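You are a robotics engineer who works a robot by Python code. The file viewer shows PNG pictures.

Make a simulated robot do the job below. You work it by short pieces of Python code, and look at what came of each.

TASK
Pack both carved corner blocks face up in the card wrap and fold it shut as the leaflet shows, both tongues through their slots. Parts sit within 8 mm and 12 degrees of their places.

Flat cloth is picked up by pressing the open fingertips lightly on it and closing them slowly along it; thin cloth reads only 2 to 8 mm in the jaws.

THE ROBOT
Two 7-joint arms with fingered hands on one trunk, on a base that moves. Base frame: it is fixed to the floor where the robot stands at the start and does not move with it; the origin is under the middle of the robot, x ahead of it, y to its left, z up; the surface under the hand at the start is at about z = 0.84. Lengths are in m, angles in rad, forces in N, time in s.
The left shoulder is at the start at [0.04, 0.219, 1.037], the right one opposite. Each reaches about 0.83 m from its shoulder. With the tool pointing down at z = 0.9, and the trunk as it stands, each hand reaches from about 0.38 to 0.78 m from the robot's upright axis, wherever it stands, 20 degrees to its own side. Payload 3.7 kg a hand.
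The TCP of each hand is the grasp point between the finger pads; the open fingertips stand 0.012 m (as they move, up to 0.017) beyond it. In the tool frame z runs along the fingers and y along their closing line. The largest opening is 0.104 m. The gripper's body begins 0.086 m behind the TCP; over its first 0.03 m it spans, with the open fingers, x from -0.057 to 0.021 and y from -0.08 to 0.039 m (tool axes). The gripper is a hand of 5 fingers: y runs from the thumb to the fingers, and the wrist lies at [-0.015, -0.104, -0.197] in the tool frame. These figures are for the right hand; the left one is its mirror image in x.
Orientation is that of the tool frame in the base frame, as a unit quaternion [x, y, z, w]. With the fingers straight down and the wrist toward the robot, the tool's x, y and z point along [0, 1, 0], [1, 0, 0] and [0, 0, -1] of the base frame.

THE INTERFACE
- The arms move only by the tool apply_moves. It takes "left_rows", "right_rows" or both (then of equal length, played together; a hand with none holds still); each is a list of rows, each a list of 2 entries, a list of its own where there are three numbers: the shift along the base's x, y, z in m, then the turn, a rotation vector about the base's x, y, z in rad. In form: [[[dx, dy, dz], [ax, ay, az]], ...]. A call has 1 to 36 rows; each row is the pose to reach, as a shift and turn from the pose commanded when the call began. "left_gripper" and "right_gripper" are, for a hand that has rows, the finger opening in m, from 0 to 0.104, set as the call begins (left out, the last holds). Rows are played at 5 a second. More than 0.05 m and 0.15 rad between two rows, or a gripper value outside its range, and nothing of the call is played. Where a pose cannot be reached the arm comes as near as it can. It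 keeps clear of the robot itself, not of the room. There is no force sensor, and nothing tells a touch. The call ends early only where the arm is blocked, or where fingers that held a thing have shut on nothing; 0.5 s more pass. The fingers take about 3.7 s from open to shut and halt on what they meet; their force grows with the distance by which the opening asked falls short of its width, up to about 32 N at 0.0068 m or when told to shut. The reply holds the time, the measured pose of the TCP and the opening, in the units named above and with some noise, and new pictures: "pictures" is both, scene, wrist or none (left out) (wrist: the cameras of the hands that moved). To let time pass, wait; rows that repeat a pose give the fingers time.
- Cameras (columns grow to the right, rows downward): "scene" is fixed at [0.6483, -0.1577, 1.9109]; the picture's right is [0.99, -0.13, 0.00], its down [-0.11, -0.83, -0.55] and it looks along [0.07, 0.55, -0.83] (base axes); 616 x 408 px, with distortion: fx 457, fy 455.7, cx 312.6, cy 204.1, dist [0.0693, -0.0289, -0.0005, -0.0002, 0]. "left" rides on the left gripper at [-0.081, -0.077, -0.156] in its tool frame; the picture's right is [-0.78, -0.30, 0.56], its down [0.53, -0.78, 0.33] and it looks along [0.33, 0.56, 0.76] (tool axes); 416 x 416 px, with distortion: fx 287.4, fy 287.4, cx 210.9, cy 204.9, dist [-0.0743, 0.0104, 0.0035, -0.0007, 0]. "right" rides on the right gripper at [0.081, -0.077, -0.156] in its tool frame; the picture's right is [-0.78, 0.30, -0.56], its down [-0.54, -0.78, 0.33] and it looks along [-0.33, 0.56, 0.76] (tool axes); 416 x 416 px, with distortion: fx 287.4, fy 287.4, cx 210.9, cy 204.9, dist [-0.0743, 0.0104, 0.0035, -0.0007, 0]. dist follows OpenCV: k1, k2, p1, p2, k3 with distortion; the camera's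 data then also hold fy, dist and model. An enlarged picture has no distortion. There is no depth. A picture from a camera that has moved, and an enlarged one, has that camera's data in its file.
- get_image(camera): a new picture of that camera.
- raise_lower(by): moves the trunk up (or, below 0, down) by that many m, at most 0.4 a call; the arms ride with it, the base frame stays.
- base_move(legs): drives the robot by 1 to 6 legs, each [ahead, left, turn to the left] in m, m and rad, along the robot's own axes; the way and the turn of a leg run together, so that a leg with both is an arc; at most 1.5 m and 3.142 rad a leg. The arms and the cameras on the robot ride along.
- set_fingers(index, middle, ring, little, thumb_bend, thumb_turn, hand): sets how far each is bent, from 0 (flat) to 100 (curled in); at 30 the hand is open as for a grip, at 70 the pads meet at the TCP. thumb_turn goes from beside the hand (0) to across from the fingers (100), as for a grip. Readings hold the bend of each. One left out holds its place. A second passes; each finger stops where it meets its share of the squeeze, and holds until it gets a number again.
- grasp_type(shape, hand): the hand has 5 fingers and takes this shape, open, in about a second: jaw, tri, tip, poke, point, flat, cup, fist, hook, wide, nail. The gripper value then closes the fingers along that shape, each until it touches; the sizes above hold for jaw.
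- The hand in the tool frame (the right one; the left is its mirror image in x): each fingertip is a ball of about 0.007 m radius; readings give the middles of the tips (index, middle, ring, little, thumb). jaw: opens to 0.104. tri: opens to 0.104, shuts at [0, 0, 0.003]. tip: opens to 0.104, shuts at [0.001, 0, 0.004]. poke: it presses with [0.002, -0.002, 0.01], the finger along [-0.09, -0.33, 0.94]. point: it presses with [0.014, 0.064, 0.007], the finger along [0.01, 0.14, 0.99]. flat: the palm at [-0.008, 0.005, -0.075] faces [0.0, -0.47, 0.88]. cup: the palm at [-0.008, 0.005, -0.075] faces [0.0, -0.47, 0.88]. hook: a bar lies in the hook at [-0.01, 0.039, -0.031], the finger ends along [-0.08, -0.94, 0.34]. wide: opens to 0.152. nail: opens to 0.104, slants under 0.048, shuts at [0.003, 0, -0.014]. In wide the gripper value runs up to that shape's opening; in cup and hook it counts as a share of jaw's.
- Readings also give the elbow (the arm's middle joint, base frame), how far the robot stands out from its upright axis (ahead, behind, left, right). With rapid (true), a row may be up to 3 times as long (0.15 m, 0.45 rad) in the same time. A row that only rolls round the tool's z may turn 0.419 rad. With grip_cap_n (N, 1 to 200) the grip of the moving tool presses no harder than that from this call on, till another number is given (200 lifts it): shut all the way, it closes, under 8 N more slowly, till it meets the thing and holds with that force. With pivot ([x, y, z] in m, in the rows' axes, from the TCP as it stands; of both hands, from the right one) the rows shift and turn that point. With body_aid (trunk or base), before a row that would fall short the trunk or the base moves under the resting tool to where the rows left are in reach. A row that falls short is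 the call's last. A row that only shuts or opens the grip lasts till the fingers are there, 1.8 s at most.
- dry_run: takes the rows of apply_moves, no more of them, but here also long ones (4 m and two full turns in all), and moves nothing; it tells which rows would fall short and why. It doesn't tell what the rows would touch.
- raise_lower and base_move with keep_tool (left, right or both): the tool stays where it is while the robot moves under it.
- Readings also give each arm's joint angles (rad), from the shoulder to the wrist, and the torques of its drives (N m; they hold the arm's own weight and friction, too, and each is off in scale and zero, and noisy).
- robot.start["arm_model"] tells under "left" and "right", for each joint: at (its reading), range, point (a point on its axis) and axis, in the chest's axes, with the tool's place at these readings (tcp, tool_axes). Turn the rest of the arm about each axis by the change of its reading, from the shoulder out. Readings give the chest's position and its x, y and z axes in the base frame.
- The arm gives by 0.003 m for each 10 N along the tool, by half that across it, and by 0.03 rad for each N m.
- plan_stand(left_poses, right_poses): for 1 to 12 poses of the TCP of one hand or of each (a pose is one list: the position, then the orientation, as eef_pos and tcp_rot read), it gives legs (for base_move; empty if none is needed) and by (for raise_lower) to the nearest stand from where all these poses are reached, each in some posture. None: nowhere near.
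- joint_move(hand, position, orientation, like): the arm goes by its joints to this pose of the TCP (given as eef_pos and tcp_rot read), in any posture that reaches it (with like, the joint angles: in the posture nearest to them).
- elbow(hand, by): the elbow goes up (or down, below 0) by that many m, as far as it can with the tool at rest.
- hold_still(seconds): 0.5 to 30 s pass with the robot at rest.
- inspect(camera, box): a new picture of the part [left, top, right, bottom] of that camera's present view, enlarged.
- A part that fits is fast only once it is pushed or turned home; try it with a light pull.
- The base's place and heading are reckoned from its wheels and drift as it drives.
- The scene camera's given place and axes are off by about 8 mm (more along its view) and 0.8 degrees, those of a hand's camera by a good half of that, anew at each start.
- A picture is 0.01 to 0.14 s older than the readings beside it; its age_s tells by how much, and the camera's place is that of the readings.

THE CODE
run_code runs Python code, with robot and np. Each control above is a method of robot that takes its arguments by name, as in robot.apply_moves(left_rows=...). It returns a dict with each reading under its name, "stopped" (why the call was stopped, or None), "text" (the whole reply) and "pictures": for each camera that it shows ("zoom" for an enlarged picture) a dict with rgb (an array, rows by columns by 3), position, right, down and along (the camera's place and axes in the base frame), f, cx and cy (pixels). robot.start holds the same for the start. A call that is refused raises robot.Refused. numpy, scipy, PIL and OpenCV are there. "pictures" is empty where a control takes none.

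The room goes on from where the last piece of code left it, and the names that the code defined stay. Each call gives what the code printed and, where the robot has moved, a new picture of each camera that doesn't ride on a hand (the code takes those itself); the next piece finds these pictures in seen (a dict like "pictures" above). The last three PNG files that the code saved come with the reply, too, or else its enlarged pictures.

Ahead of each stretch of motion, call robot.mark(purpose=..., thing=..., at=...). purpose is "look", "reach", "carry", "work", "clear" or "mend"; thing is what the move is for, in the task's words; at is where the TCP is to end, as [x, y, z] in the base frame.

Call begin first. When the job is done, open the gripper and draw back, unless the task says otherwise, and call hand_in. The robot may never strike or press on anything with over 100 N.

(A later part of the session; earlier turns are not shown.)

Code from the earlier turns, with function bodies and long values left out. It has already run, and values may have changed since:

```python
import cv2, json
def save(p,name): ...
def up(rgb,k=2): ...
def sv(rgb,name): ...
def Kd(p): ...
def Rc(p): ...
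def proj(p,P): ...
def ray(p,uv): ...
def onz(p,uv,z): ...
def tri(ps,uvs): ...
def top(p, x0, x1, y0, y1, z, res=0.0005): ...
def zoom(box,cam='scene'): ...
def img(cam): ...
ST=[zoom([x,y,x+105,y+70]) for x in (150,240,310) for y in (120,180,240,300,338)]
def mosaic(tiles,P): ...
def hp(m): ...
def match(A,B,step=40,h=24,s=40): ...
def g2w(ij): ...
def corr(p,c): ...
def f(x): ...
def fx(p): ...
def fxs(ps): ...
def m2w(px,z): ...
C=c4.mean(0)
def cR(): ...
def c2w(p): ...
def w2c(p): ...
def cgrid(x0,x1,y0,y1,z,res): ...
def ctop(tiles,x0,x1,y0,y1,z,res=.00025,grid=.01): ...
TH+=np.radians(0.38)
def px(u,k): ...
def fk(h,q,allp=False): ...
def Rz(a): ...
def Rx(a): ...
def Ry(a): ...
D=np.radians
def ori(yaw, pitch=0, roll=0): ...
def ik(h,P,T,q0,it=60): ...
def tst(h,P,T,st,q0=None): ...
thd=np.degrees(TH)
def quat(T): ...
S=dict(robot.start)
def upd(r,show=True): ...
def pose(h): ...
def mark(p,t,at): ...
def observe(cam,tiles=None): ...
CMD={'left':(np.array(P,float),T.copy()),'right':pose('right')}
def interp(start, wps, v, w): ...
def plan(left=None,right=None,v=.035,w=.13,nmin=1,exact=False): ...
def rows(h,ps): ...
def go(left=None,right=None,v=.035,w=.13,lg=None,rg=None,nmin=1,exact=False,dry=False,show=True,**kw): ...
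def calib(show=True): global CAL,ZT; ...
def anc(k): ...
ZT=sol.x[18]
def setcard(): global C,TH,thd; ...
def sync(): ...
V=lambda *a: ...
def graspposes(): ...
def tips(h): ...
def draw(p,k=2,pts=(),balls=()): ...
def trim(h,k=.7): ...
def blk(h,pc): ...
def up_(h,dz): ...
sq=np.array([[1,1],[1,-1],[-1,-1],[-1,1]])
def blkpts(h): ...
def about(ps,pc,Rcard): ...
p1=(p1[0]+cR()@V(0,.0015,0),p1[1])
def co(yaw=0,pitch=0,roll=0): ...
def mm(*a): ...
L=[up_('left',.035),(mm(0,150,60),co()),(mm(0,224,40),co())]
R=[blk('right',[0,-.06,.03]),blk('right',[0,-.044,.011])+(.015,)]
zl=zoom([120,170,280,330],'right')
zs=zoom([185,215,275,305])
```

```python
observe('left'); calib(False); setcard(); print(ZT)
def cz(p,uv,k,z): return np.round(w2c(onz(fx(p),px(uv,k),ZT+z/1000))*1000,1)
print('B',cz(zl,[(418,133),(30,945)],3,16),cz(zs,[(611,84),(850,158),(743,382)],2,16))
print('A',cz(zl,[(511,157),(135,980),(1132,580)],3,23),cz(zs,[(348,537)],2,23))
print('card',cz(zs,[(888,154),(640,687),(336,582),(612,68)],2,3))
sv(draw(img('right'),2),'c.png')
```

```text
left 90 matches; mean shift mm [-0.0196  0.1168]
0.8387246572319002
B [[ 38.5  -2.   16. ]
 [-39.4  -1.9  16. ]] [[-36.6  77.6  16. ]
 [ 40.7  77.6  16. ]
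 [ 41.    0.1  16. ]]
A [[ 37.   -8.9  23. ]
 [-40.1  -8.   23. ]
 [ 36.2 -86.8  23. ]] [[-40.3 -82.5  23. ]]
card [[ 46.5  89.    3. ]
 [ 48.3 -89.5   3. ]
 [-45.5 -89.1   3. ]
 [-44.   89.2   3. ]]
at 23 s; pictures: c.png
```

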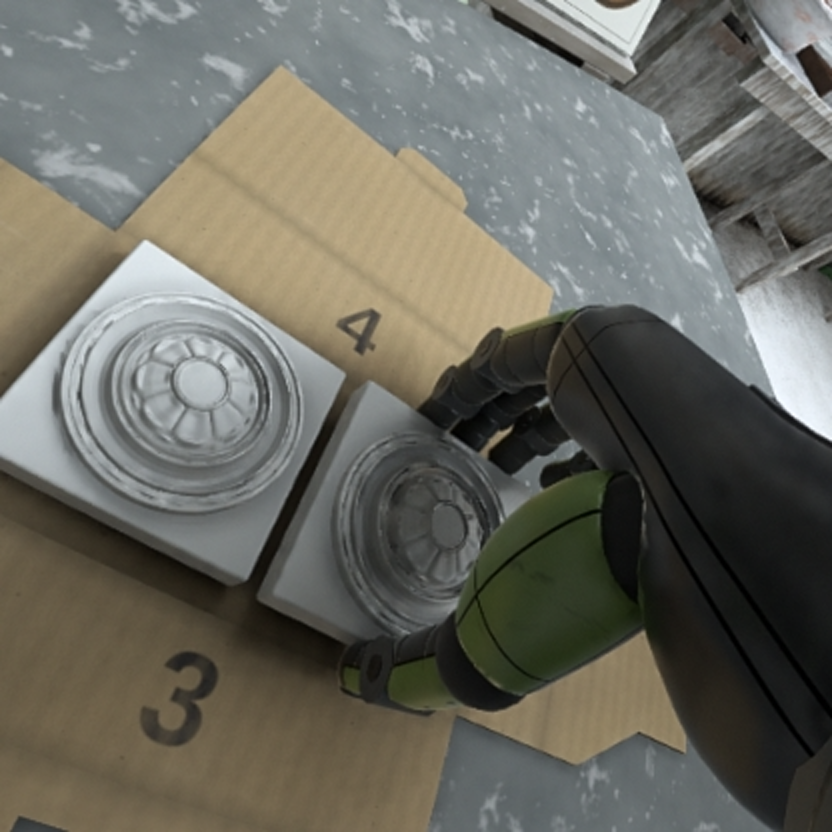

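```python
def sh(h,x=0,y=0,z=0,ps=None):
    ps=ps or CMD[h]; return (ps[0]+cR()@V(x,y,z)/1000,ps[1])
p1=sh('right',1,3,-7)
mark('carry','corner blocks',p1[0])
go(right=[sh('right',1,3,-3),p1],v=.004)
mark('clear','corner blocks',mm(0,-200,60))
go(right=[p1],rg=.096)
R=[up_('right',.035),(mm(0,-130,70),co(45)),(mm(0,-205,55),co(88))]
go(right=R,dry=True)
go(right=R)
upd(robot.grasp_type(shape='nail',hand='left'),False); print(S['left_fingertips'],S['left_bend'],S['left_width'])
sv(np.hstack([draw(img(h),2,balls=tips(h)) for h in('left','right')]),'a.png')
sv(ctop([zoom([185,200,290,310])],-.07,.07,-.13,.13,.016,.0002),'b.png')
```

```text
t 24.4 stopped None base [0.0305, 0.2803, 0.003] chest z 1.1362
  left pos [0.5947 0.6196 0.8785] card [  0.3 223.6  39.8] w 0.0968 q [ 0.96  1.03 -0.87  1.52  1.32 -1.07 -0.1 ] elb [0.23 0.76 1.04]
  right pos [0.4791 0.3878 0.8555] card [ -0.6 -35.5  16.8] w 0.0734 q [ 1.44 -0.14 -1.7   1.5  -2.24  1.79 -1.04] elb [0.38 0.13 1.09]
  err right [-0.6  1.  -0.9] 0.005
t 25.7 stopped None base [0.0305, 0.2803, 0.003] chest z 1.1362
  left pos [0.5947 0.6196 0.8785] card [  0.3 223.6  39.8] w 0.0968 q [ 0.96  1.03 -0.87  1.52  1.32 -1.07 -0.1 ] elb [0.23 0.76 1.04]
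  right pos [0.48   0.3867 0.856 ] card [  0.6 -36.   17.3] w 0.0961 q [ 1.44 -0.14 -1.7   1.5  -2.24  1.78 -1.04] elb [0.38 0.12 1.09]
  err right [ 0.3 -0.1 -0.4] 0.009
13 rows: every row is in reach
right fingertips at the last pose, as now bent (base frame): [[0.424, 0.285, 0.89], [0.44, 0.278, 0.89], [0.454, 0.272, 0.894], [0.467, 0.261, 0.911], [0.377, 0.186, 0.891]]
t 28.8 stopped None base [0.0304, 0.2803, 0.003] chest z 1.1375
  left pos [0.5947 0.6196 0.8784] card [  0.3 223.6  39.7] w 0.0968 q [ 0.95  1.03 -0.87  1.52  1.32 -1.06 -0.11] elb [0.23 0.76 1.05]
  right pos [0.4044 0.2361 0.8922] card [  -0.4 -204.5   53.5] w 0.0961 q [ 1.63  0.78 -1.81  2.24 -1.99  0.81 -2.59] elb [ 0.31 -0.15  1.15]
  err right [-0.2  0.6 -1.5] 0.006
[[-0.0001, 0.0538, 0.0031], [0.0105, -0.0035, -0.0419], [0.0253, -0.008, -0.0523], [0.0354, -0.0095, -0.0573], [-0.0002, -0.0587, 0.0004]] [32.0, 90.0, 94.0, 93.0, 35.0, 98.0] 0.0936
at 31 s; pictures: scene, a.png, b.png
```

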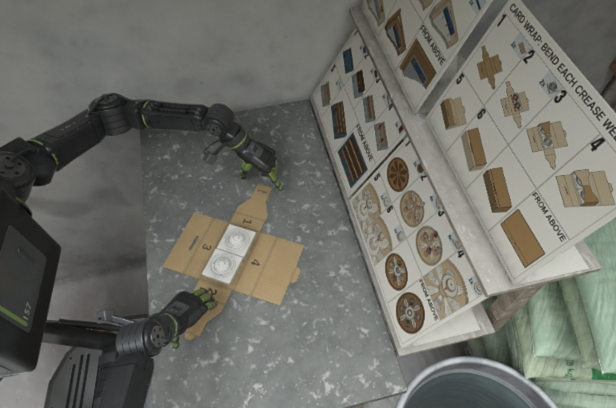

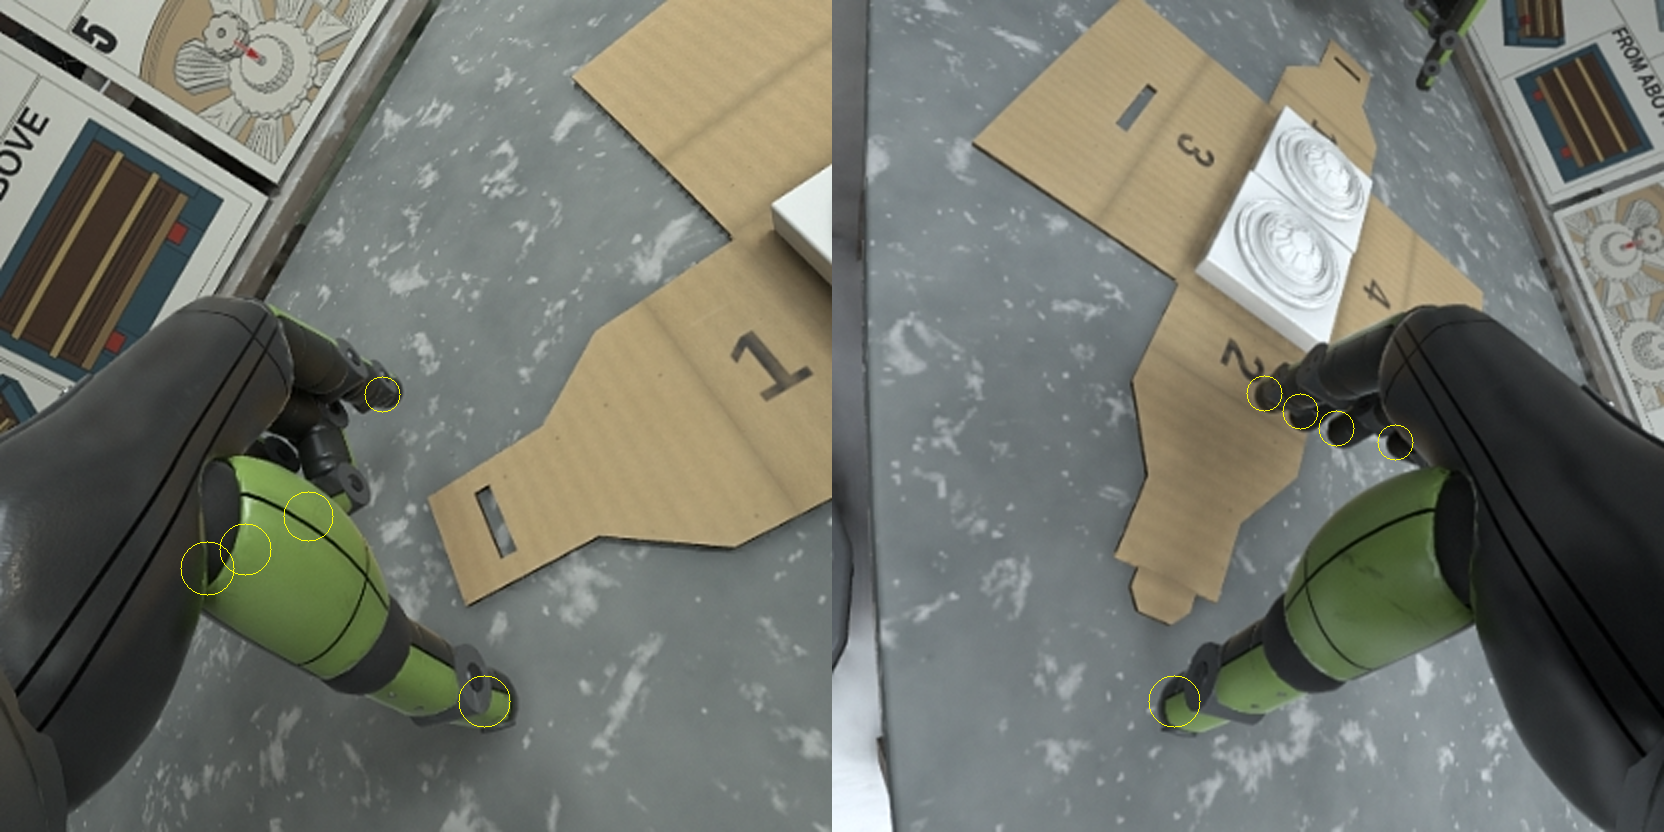

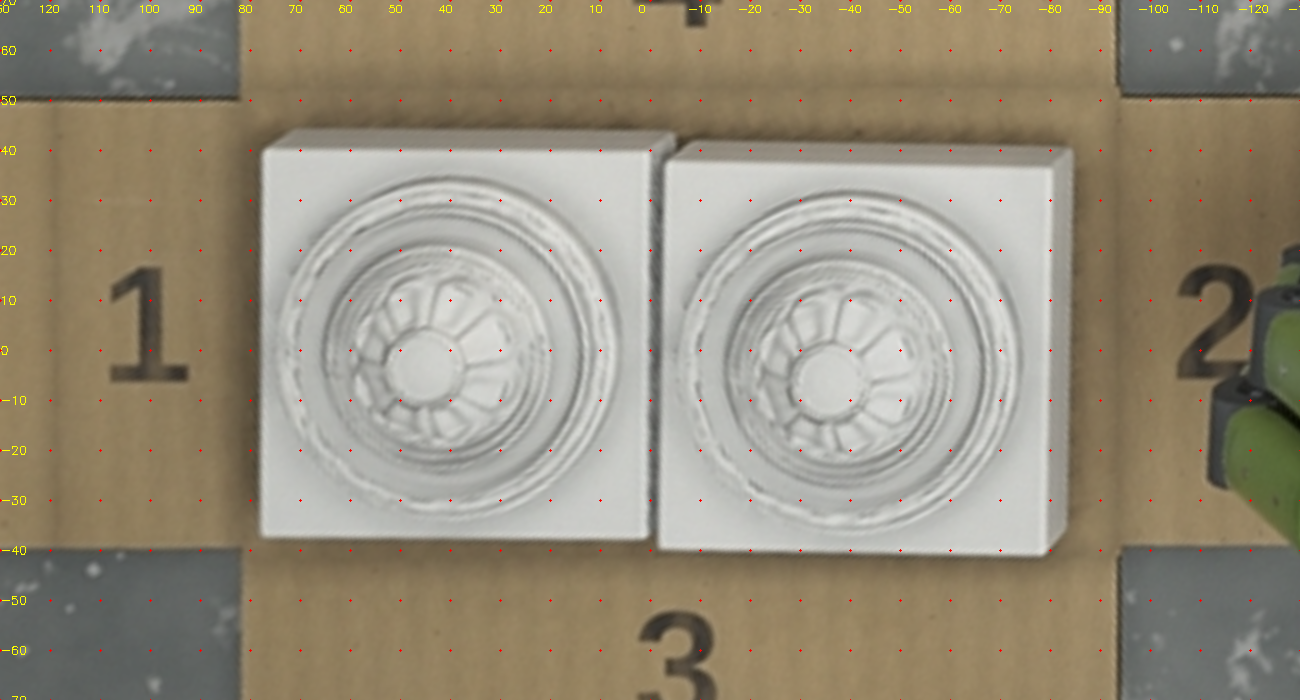

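```python
mark('reach','card wrap flap 1',mm(0,228,9))
trim('left',.5)
go(left=[(mm(0,228,18),co())],lg=.054,nmin=8)
print(S['left_fingertips'],S['left_bend'],w2c(tips('left'))*1000)
observe('left'); observe('right'); calib(); setcard()
sv(ctop(ST,-.16,.2,-.25,.25,.003,.0003,.01),'b.png')
sv(draw(zoom([140,170,300,330],'left'),3,balls=tips('left')),'a.png')
```

```text
t 32.8 stopped None base [0.0305, 0.2803, 0.003] chest z 1.1375
  left pos [0.5956 0.6248 0.8562] card [ -1.2 228.6  17.5] w 0.0542 q [ 0.92  1.02 -0.87  1.48  1.33 -1.02 -0.16] elb [0.23 0.76 1.04]
  right pos [0.4042 0.2359 0.8923] card [  -0.5 -204.8   53.6] w 0.0961 q [ 1.63  0.78 -1.81  2.24 -1.99  0.81 -2.59] elb [ 0.31 -0.15  1.15]
  err left [-0.8  1.1 -0.5] 0.009
[[0.0001, 0.0341, -0.0089], [0.0092, -0.0039, -0.0473], [0.0244, -0.007, -0.0548], [0.0368, -0.008, -0.0619], [-0.0011, -0.0346, -0.0096]] [55.0, 93.0, 95.0, 96.0, 38.0, 100.0] [[ 32.963  228.5261  26.1874]
 [ -4.7662 237.9163  64.7841]
 [ -7.7282 253.1453  72.2812]
 [ -8.6102 265.5604  79.3704]
 [-35.7384 227.764   27.2671]]
left 82 matches; mean shift mm [-0.9761  0.28  ]
right 155 matches; mean shift mm [-3.2281 -1.6953]
[[-1.0305 -9.2516  0.1836  2.9045 -8.0278 -4.4595]
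 [-0.7894  1.5283  2.5132  0.9348  1.8101 -0.9915]
 [ 6.25    9.3252  7.3082 -0.3214 -0.576   1.1615]] 
sd [[0.3032 0.5938 0.7444 0.636  0.6386 0.8565]
 [0.6646 0.5862 0.6418 0.5672 0.4161 0.5217]
 [0.6603 0.5293 0.7945 0.4287 0.4456 0.5246]] 
ZT 0.8397410215115068 0.0006014189188225877 drift [ 0.0015  0.0045 -0.0007] 
noise [[ 0.  -0.2 -1.1  0.2 -0.2  1. ]
 [-0.9 -1.4 -0.1 -0.1  0.5 -0.5]
 [ 0.2 -0.2 -0.9 -0.3 -0.2  0.3]
 [-0.7  1.5 -1.8  0.2 -0.2 -0.2]
 [ 0.4  0.5  0.9  0.1 -0.3 -0.5]
 [-0.4  0.3 -0.5  0.   0.6  0.4]
 [-0.5 -0.5  2.2 -0.2 -0.2  0.2]
 [-0.3  0.5  1.3  0.8 -0.8 -0.3]
 [ 1.5  0.9 -1.3  0.4 -0.4  0.5]
 [-0.5 -0.7  1.7 -0.8  0.3 -0.5]
 [ 0.5  0.3  0.7 -0.1  0.1  0.2]
 [-0.3 -0.7 -0.  -0.1  0.2 -0.9]
 [ 0.8  0.6 -1.3  0.2  0.5  0.5]
 [ 0.3 -0.3  0.6 -0.2  0.2 -0.3]]
at 33 s; pictures: scene, b.png, a.png
```

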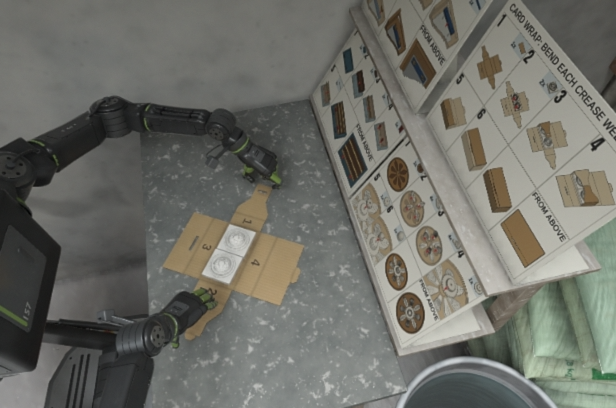

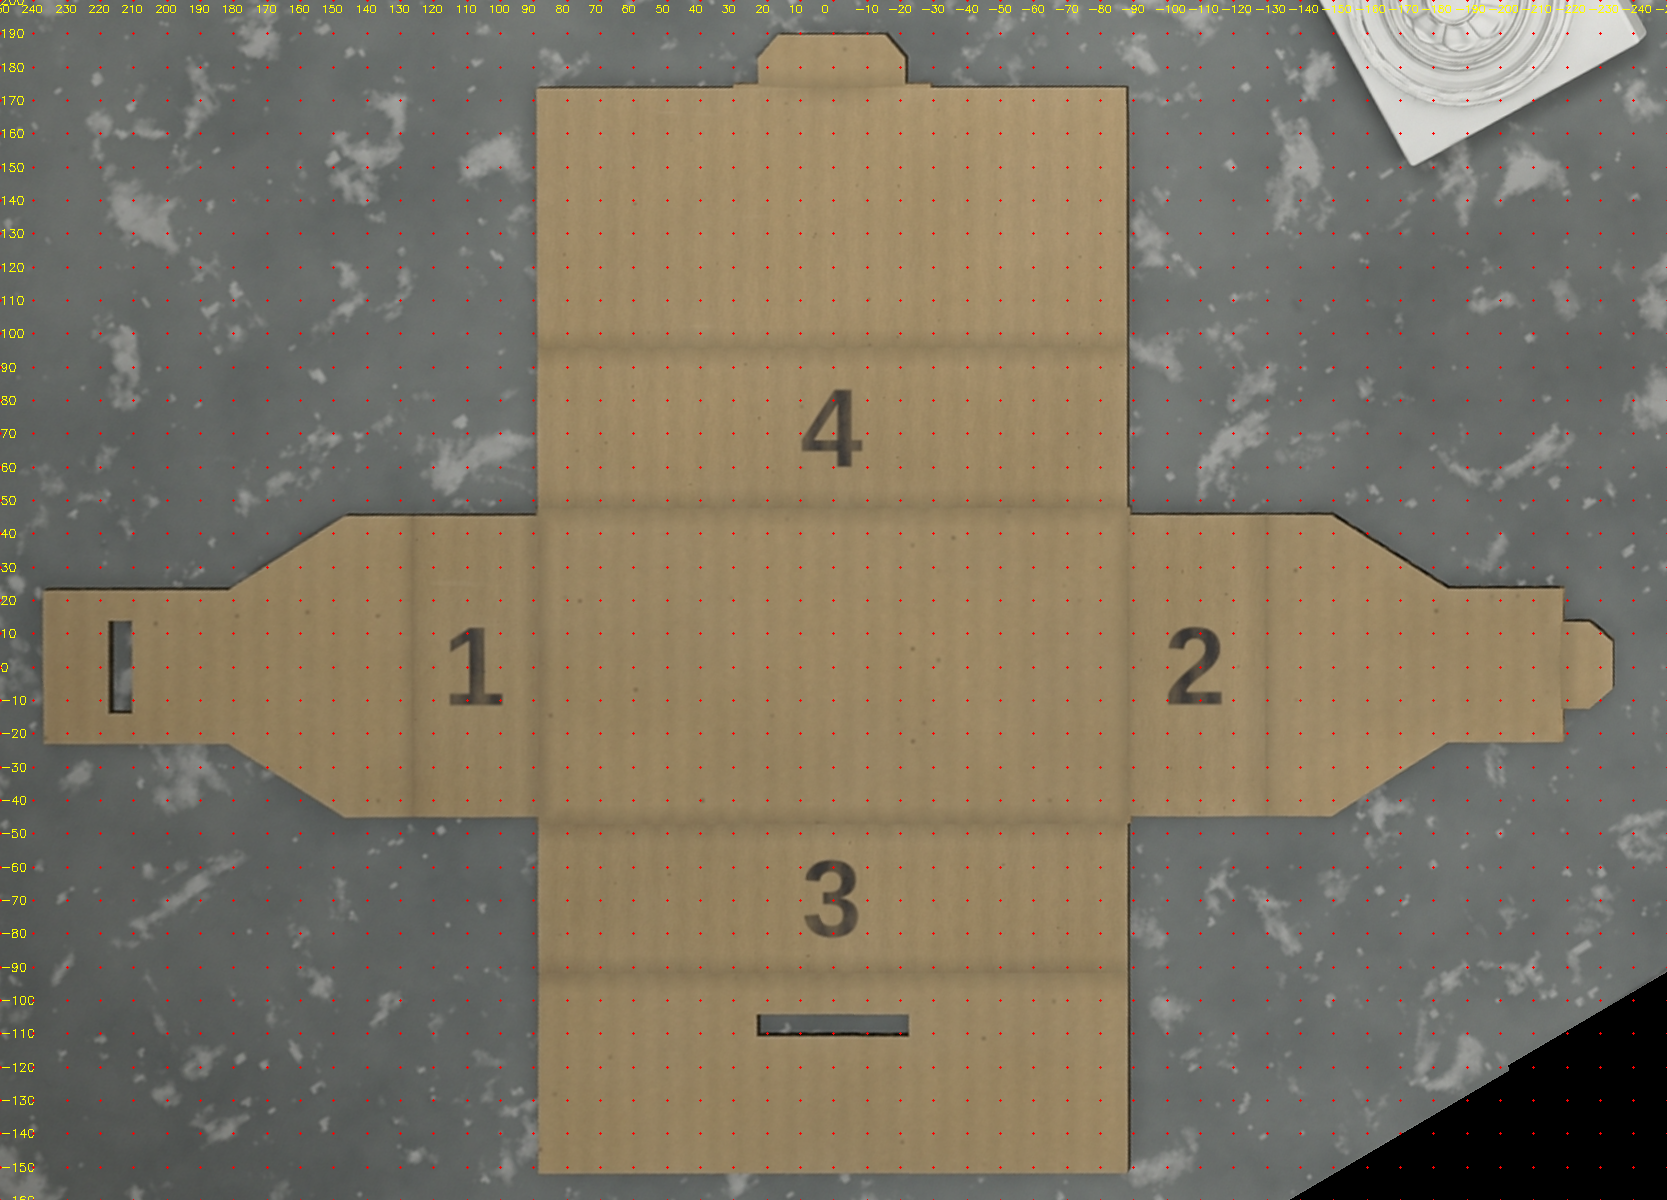

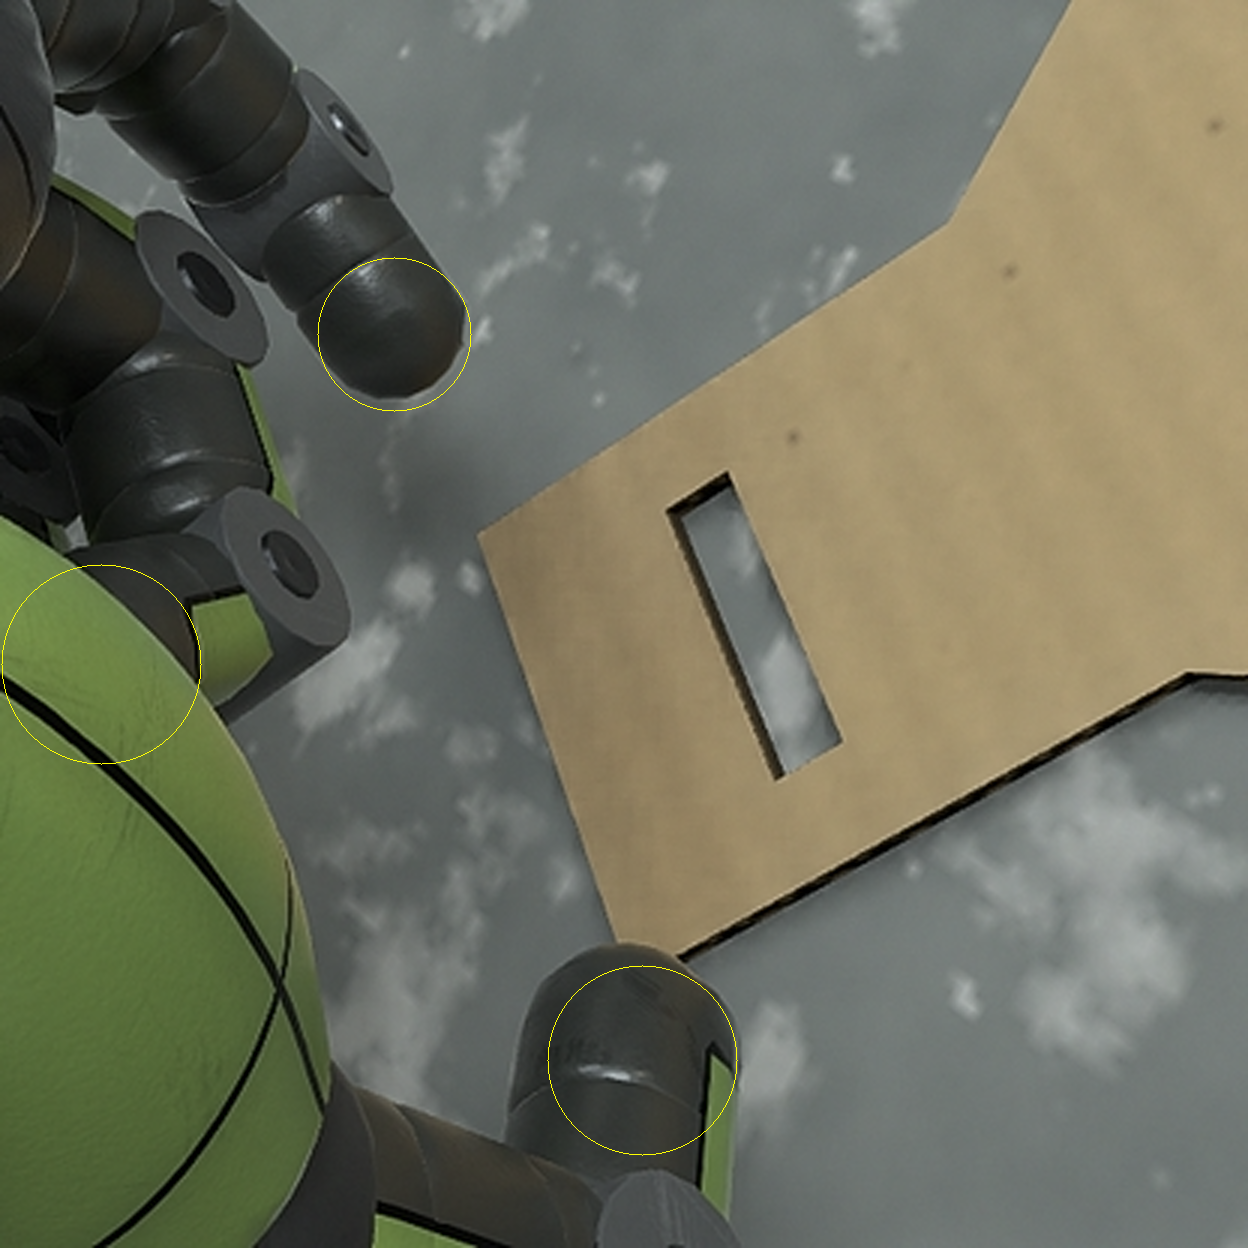

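```python
tq0=np.array(S['left_joint torques'])
go(left=[(mm(1,226,-1),co())],v=.006)
print(S['left_fingertips'],S['left_bend'],w2c(tips('left'))*1000, np.array(S['left_joint torques'])-tq0)
def look(cam,X,half,k=2,balls=True,pts=()):
    p=fx(img(cam)); u=proj(p,X)[0]; d=(X-p['position'])@p['along']; r=max(half*p['f']/d,20); H,W_=p['rgb'].shape[:2]
    u=np.clip(u,[r,r],[W_-r,H-r]); z=zoom([max(0,u[0]-r),max(0,u[1]-r),min(W_,u[0]+r),min(H,u[1]+r)],cam)
    return z,draw(z,k,pts,np.vstack([tips('left'),tips('right')]) if balls else ())
z1,m1=look('right',mm(0,226,15),.06,2,False); z2,m2=look('left',mm(0,226,8),.05); z3,m3=look('scene',mm(0,226,15),.06,2,False)
sv(np.hstack([m1,m2]),'a.png'); sv(m3,'b.png')
```

```text
t 34.4 stopped None base [0.0305, 0.2803, 0.003] chest z 1.1375
  left pos [0.5963 0.6229 0.8384] card [  0.3 225.   -1.3] w 0.0544 q [ 0.89  1.   -0.88  1.46  1.31 -0.98 -0.17] elb [0.23 0.76 1.03]
  right pos [0.4042 0.2359 0.8923] card [   0.2 -207.    52.6] w 0.0961 q [ 1.63  0.78 -1.81  2.24 -1.99  0.81 -2.59] elb [ 0.31 -0.15  1.15]
  err left [-1.  -0.6 -0.3] 0.008
[[-0.0001, 0.0333, -0.009], [0.0092, -0.0039, -0.0473], [0.0244, -0.007, -0.0548], [0.0368, -0.008, -0.0619], [-0.0011, -0.0346, -0.0096]] [55.0, 93.0, 95.0, 96.0, 38.0, 100.0] [[ 33.697  224.7682   7.4757]
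 [ -3.2449 234.3013  45.9677]
 [ -6.2283 249.526   53.4648]
 [ -7.1278 261.9399  60.554 ]
 [-34.2028 224.1054   8.4507]] [ 0.01 -0.65 -0.72  0.52  0.05 -0.03 -0.02]
at 34 s; pictures: scene, a.png, b.png
```

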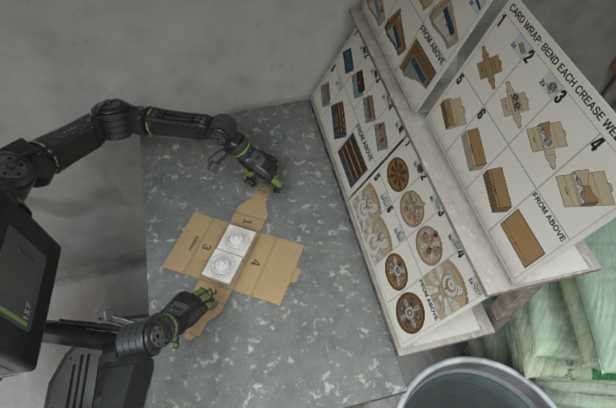

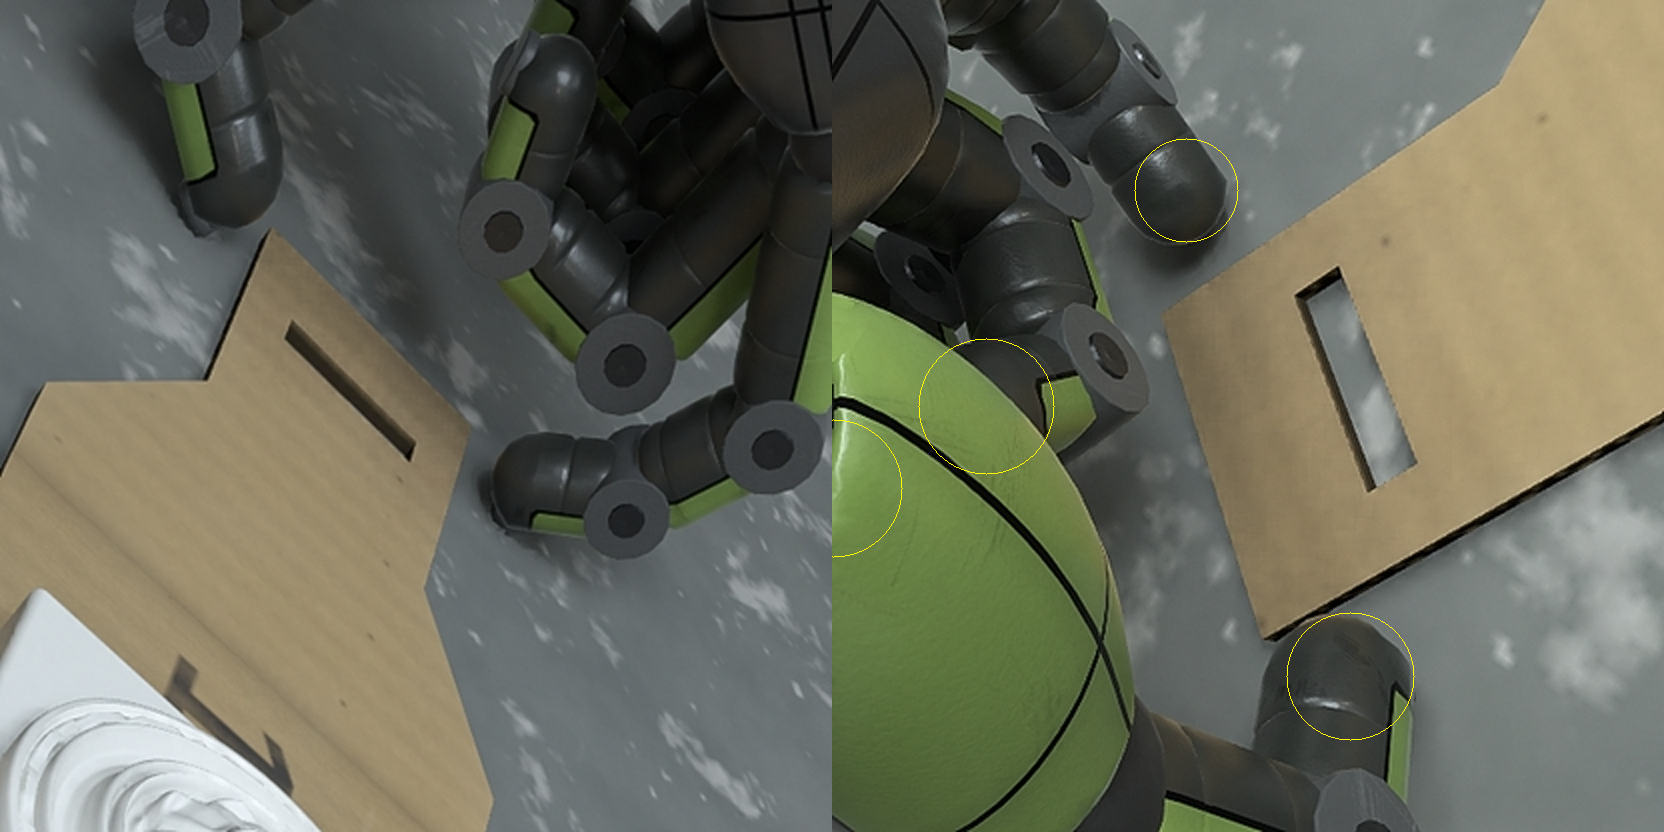

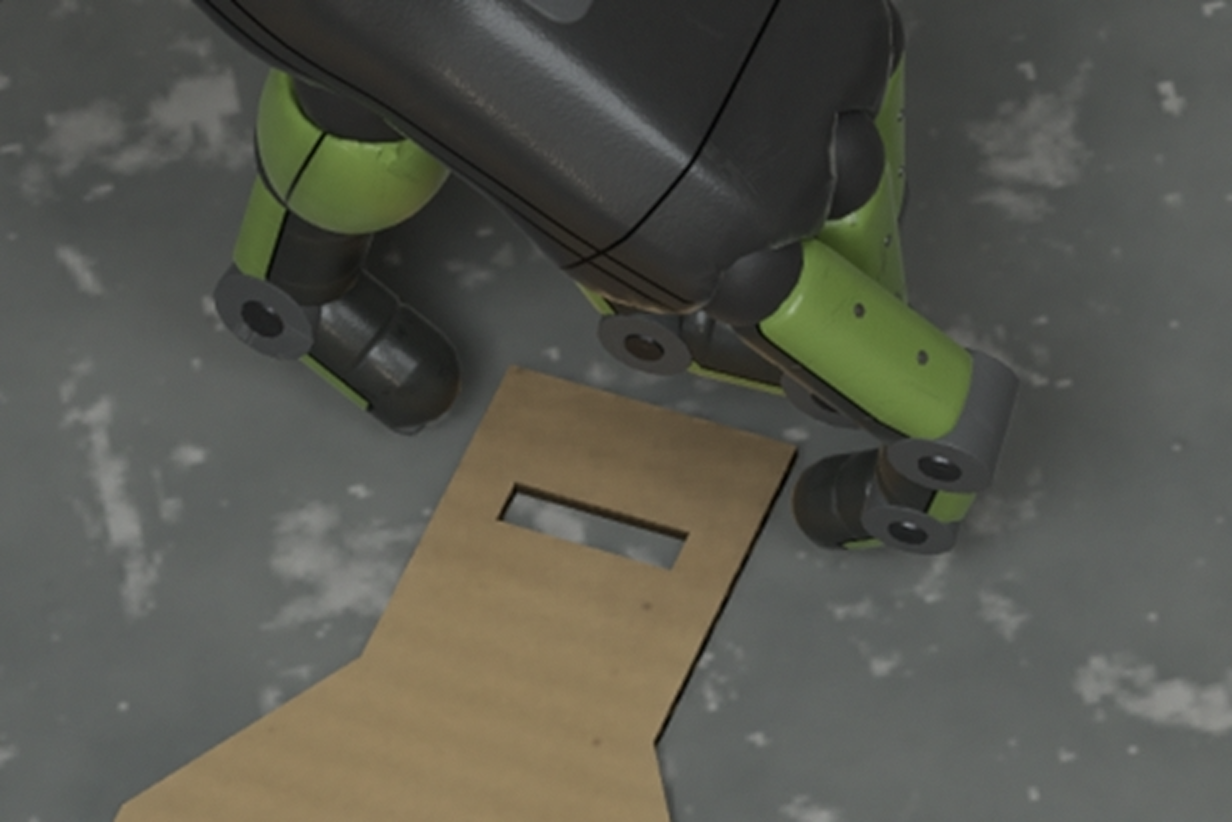

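```python
go(left=[(mm(1,226,z_),co()) for z_ in (-2,-3,-3.8,-4,-4)],exact=True,lg=0.0,grip_cap_n=5)
print(S['left_fingertips'],S['left_bend'],w2c(tips('left'))*1000, np.array(S['left_joint torques'])-tq0)
def look3(X,half=.05,balls=False,pts=()):
    global z1,z2,z3
    z1,m1=look('right',X,half,2,balls,pts); z2,m2=look('left',X,half,2,balls,pts); z3,m3=look('scene',X,half,2,balls,pts)
    sv(np.hstack([m2,m1]),'a.png'); sv(m3,'b.png')
look3(mm(0,226,10))
```

```text
t 35.9 stopped None base [0.0304, 0.2803, 0.003] chest z 1.1375
  left pos [0.5968 0.6242 0.8354] card [  0.2 226.4  -4.3] w 0.035 q [ 0.88  1.   -0.88  1.46  1.31 -0.98 -0.17] elb [0.23 0.76 1.03]
  right pos [0.4041 0.2359 0.8923] card [   0.1 -207.1   52.6] w 0.0961 q [ 1.63  0.78 -1.81  2.24 -1.99  0.81 -2.59] elb [ 0.31 -0.15  1.15]
  err left [-0.5  0.7 -0.3] 0.009
[[-0.002, 0.0262, -0.0137], [0.0092, -0.0039, -0.0473], [0.0244, -0.007, -0.0548], [0.0368, -0.008, -0.0619], [-0.0027, -0.0216, -0.0151]] [66.0, 93.0, 95.0, 96.0, 49.0, 100.0] [[ 26.5071 224.2818   9.1703]
 [ -3.2941 235.638   42.9835]
 [ -6.2647 250.8548  50.5018]
 [ -7.1521 263.2612  57.6057]
 [-21.2845 223.8188  10.9149]] [ 0.56 -0.86 -0.54  0.02  0.01 -0.03 -0.01]
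at 36 s; pictures: scene, a.png, b.png
```

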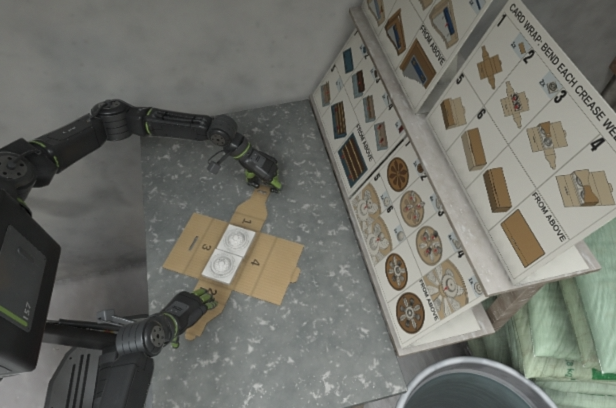

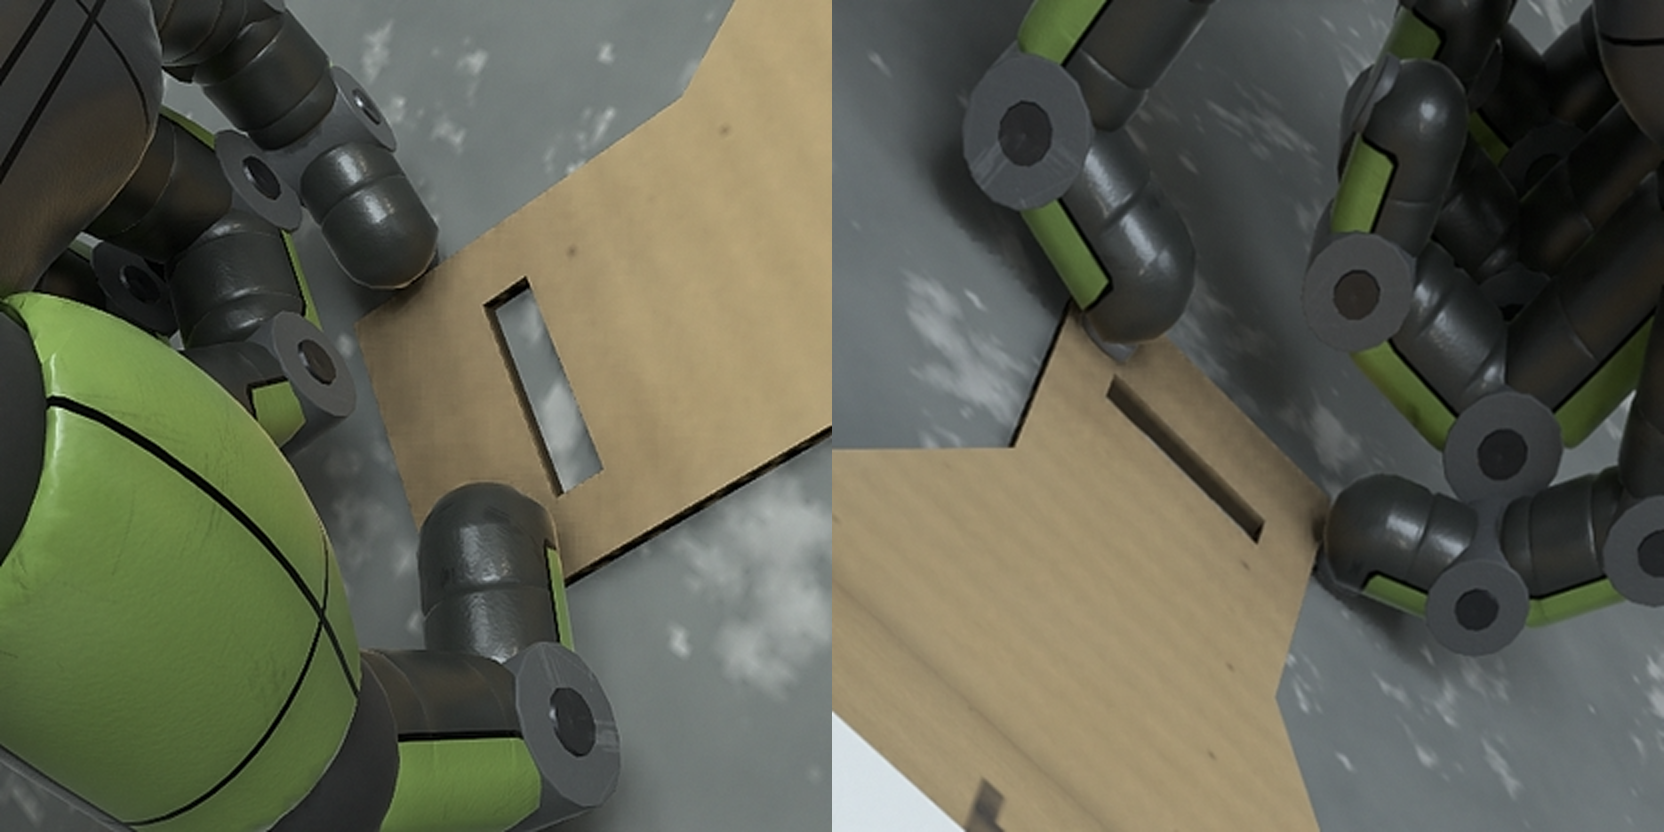

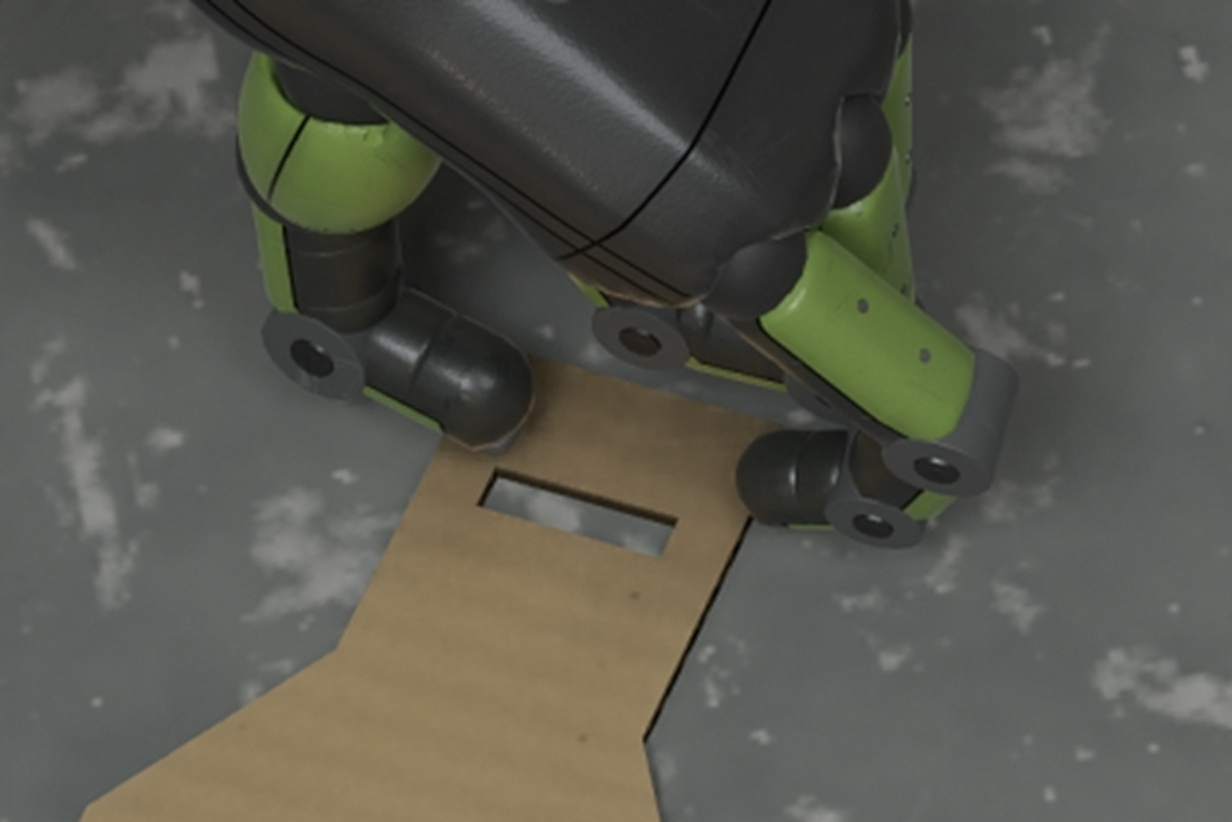

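```python
mark('mend','card wrap flap 1',mm(1,227,-8))
def rep(h): print(h,'tool',np.round(np.array(S[h+'_fingertips'])[[0,4]]*1000,1).tolist(),'card',np.round(w2c(tips(h))[[0,4]]*1000,1).tolist(),S[h+'_bend'],S[h+'_width'],np.round(S[h+'_joint torques'],2))
go(left=[(mm(1,227,-1.5),co())]*3,exact=True,lg=.049,show=False); rep('left')
go(left=[(mm(1,227,-6),co())],nmin=2,show=False); rep('left')
look3(mm(0,226,10))
```

```text
left tool [[-1.1, 31.3, -12.2], [-0.5, -32.0, -13.1]] card [[31.3, 224.7, 9.7], [-32.0, 225.5, 10.9]] [59.0, 93.0, 95.0, 96.0, 38.0, 100.0] 0.0497 [11.13  5.28  6.52  2.17  0.2   0.74  0.18]
left tool [[-1.1, 31.3, -12.2], [-1.4, -31.7, -13.3]] card [[32.1, 226.7, 9.4], [-30.9, 226.6, 10.6]] [59.0, 93.0, 95.0, 96.0, 38.0, 100.0] 0.0494 [ 7.61  5.4   4.92  0.86 -0.04  0.6   0.04]
at 38 s; pictures: scene, a.png, b.png
```

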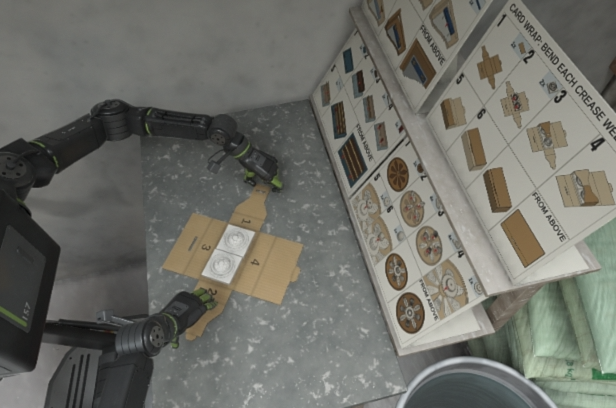

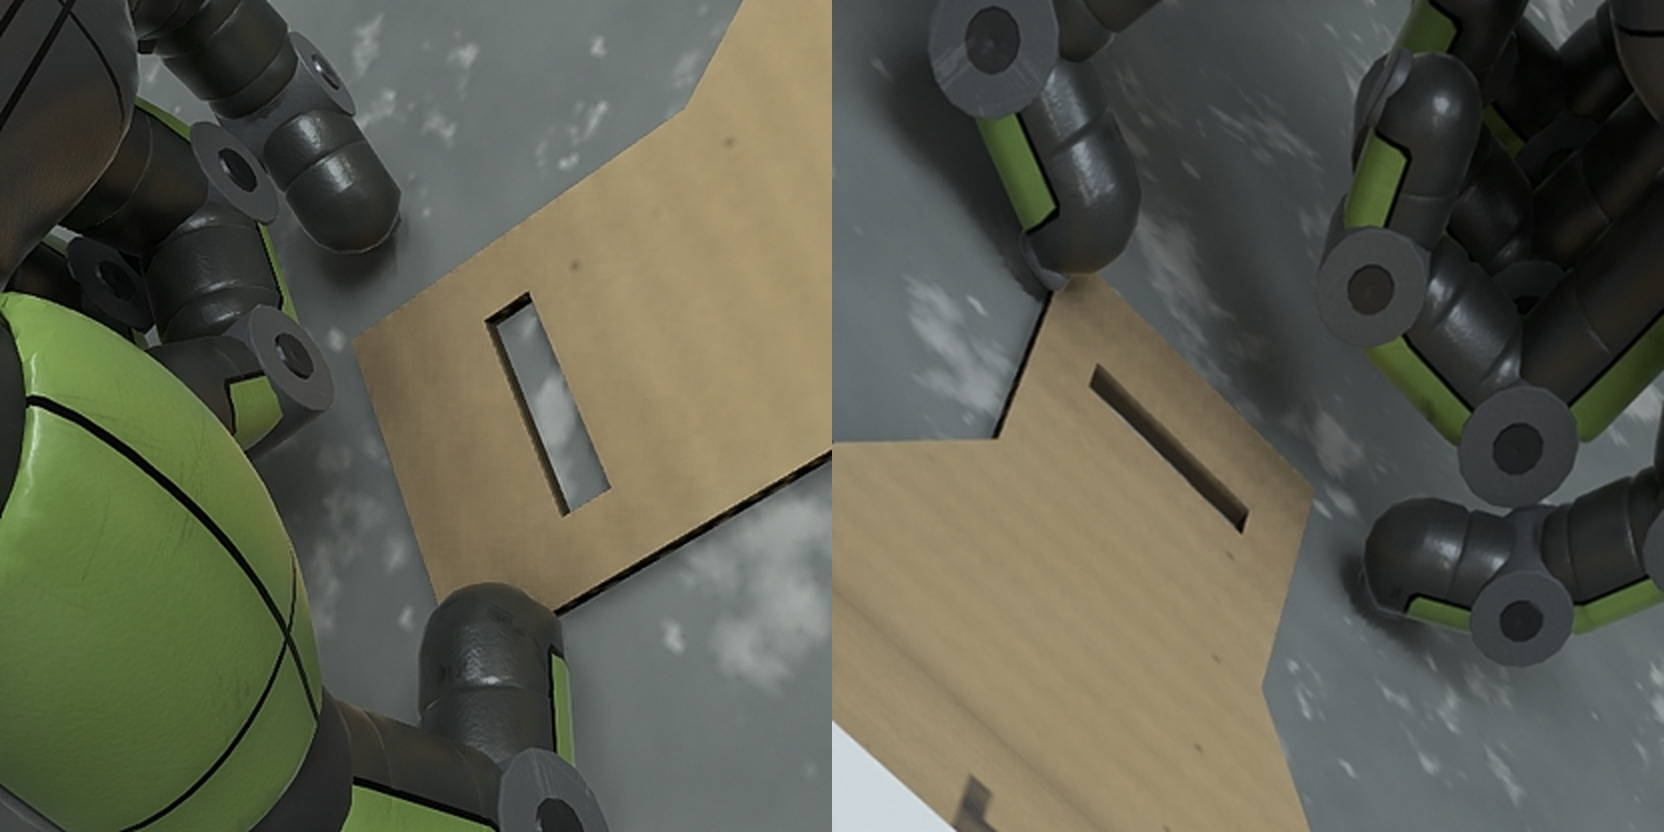

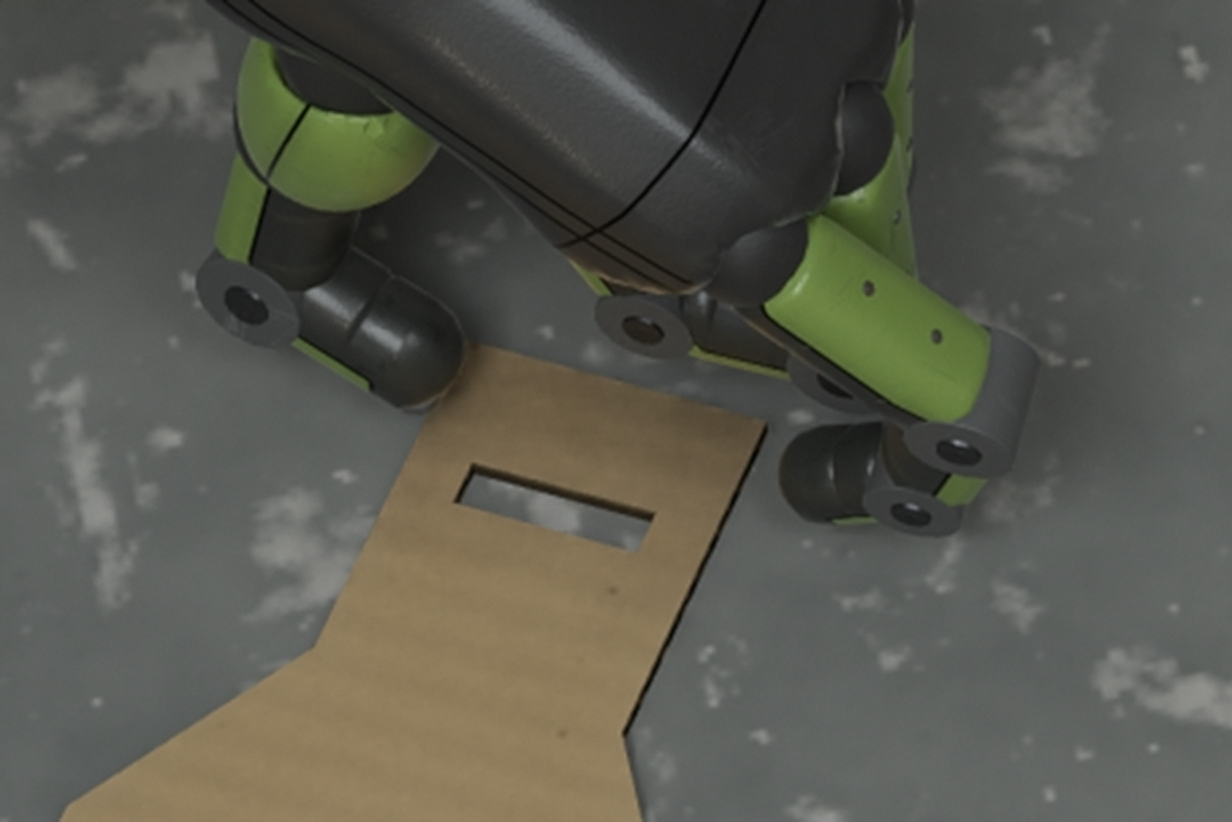

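```python
C0,TH0=C.copy(),TH
REF=ctop(ST,-.18,.22,-.26,.26,.003,.0004,0)
def brown(m):
    m=m.astype(np.float32); return np.clip((m[...,0]-m[...,2])/(m.sum(2)+1)*10-.3,0,1)*(m[...,0]>m[...,1])
def track(pts=((174,88.5),(174,-88.5),(-152,88.5),(-152,-88.5),(190,16),(-107,22)),apply=True):
    global C,TH,thd
    tl=[zoom([155,195,265,300]),zoom([215,215,320,320])]
    cur=brown(ctop(tl,-.18,.22,-.26,.26,.003,.0004,0)); ref=brown(REF); a=[];b=[]
    for x,y in pts:
        i,j=int(round((220-x)/.4)),int(round((260-y)/.4)); h=22;s=40
        c=cv2.matchTemplate(cur[i-h-s:i+h+s,j-h-s:j+h+s],ref[i-h:i+h,j-h:j+h],cv2.TM_CCOEFF_NORMED); k,l=np.unravel_index(c.argmax(),c.shape)
        if c.max()>.95 and 0<min(k,l) and max(k,l)<2*s: a.append([x,y]); b.append([x-(k-s)*.4,y-(l-s)*.4])
    a=np.array(a);b=np.array(b)
    if len(a)<2: print('track failed',a,b); return
    A=a-a.mean(0);B=b-b.mean(0); th=np.arctan2((A[:,0]*B[:,1]-A[:,1]*B[:,0]).sum(),(A*B).sum()); R=Rz(th)[:2,:2]; t=b.mean(0)-R@a.mean(0)
    print('card moved',np.round(t,1),'mm',round(np.degrees(th),2),'deg; n',len(a),'res',np.round(abs(a@R.T+t-b).max(),1))
    if apply: C=c2w([t[0]/1000,t[1]/1000,0]); TH+=th; thd=np.degrees(TH)
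track()
go(left=[sh('left',0,0,5),(mm(.3,227,-1),co(0,.8)),(mm(.3,227,-5.5),co(0,.8))],exact=True,show=False); rep('left')
look3(mm(0,226,10))
```

```text
card moved [-0.8 -1.3] mm 1.02 deg; n 6 res 0.2
left tool [[-1.1, 31.3, -12.2], [-1.4, -33.8, -13.7]] card [[30.4, 226.0, 8.0], [-34.7, 225.8, 8.8]] [59.0, 93.0, 95.0, 96.0, 38.0, 100.0] 0.0495 [10.21  4.93  6.08  1.72  0.17  0.73  0.01]
at 39 s; pictures: scene, a.png, b.png
```

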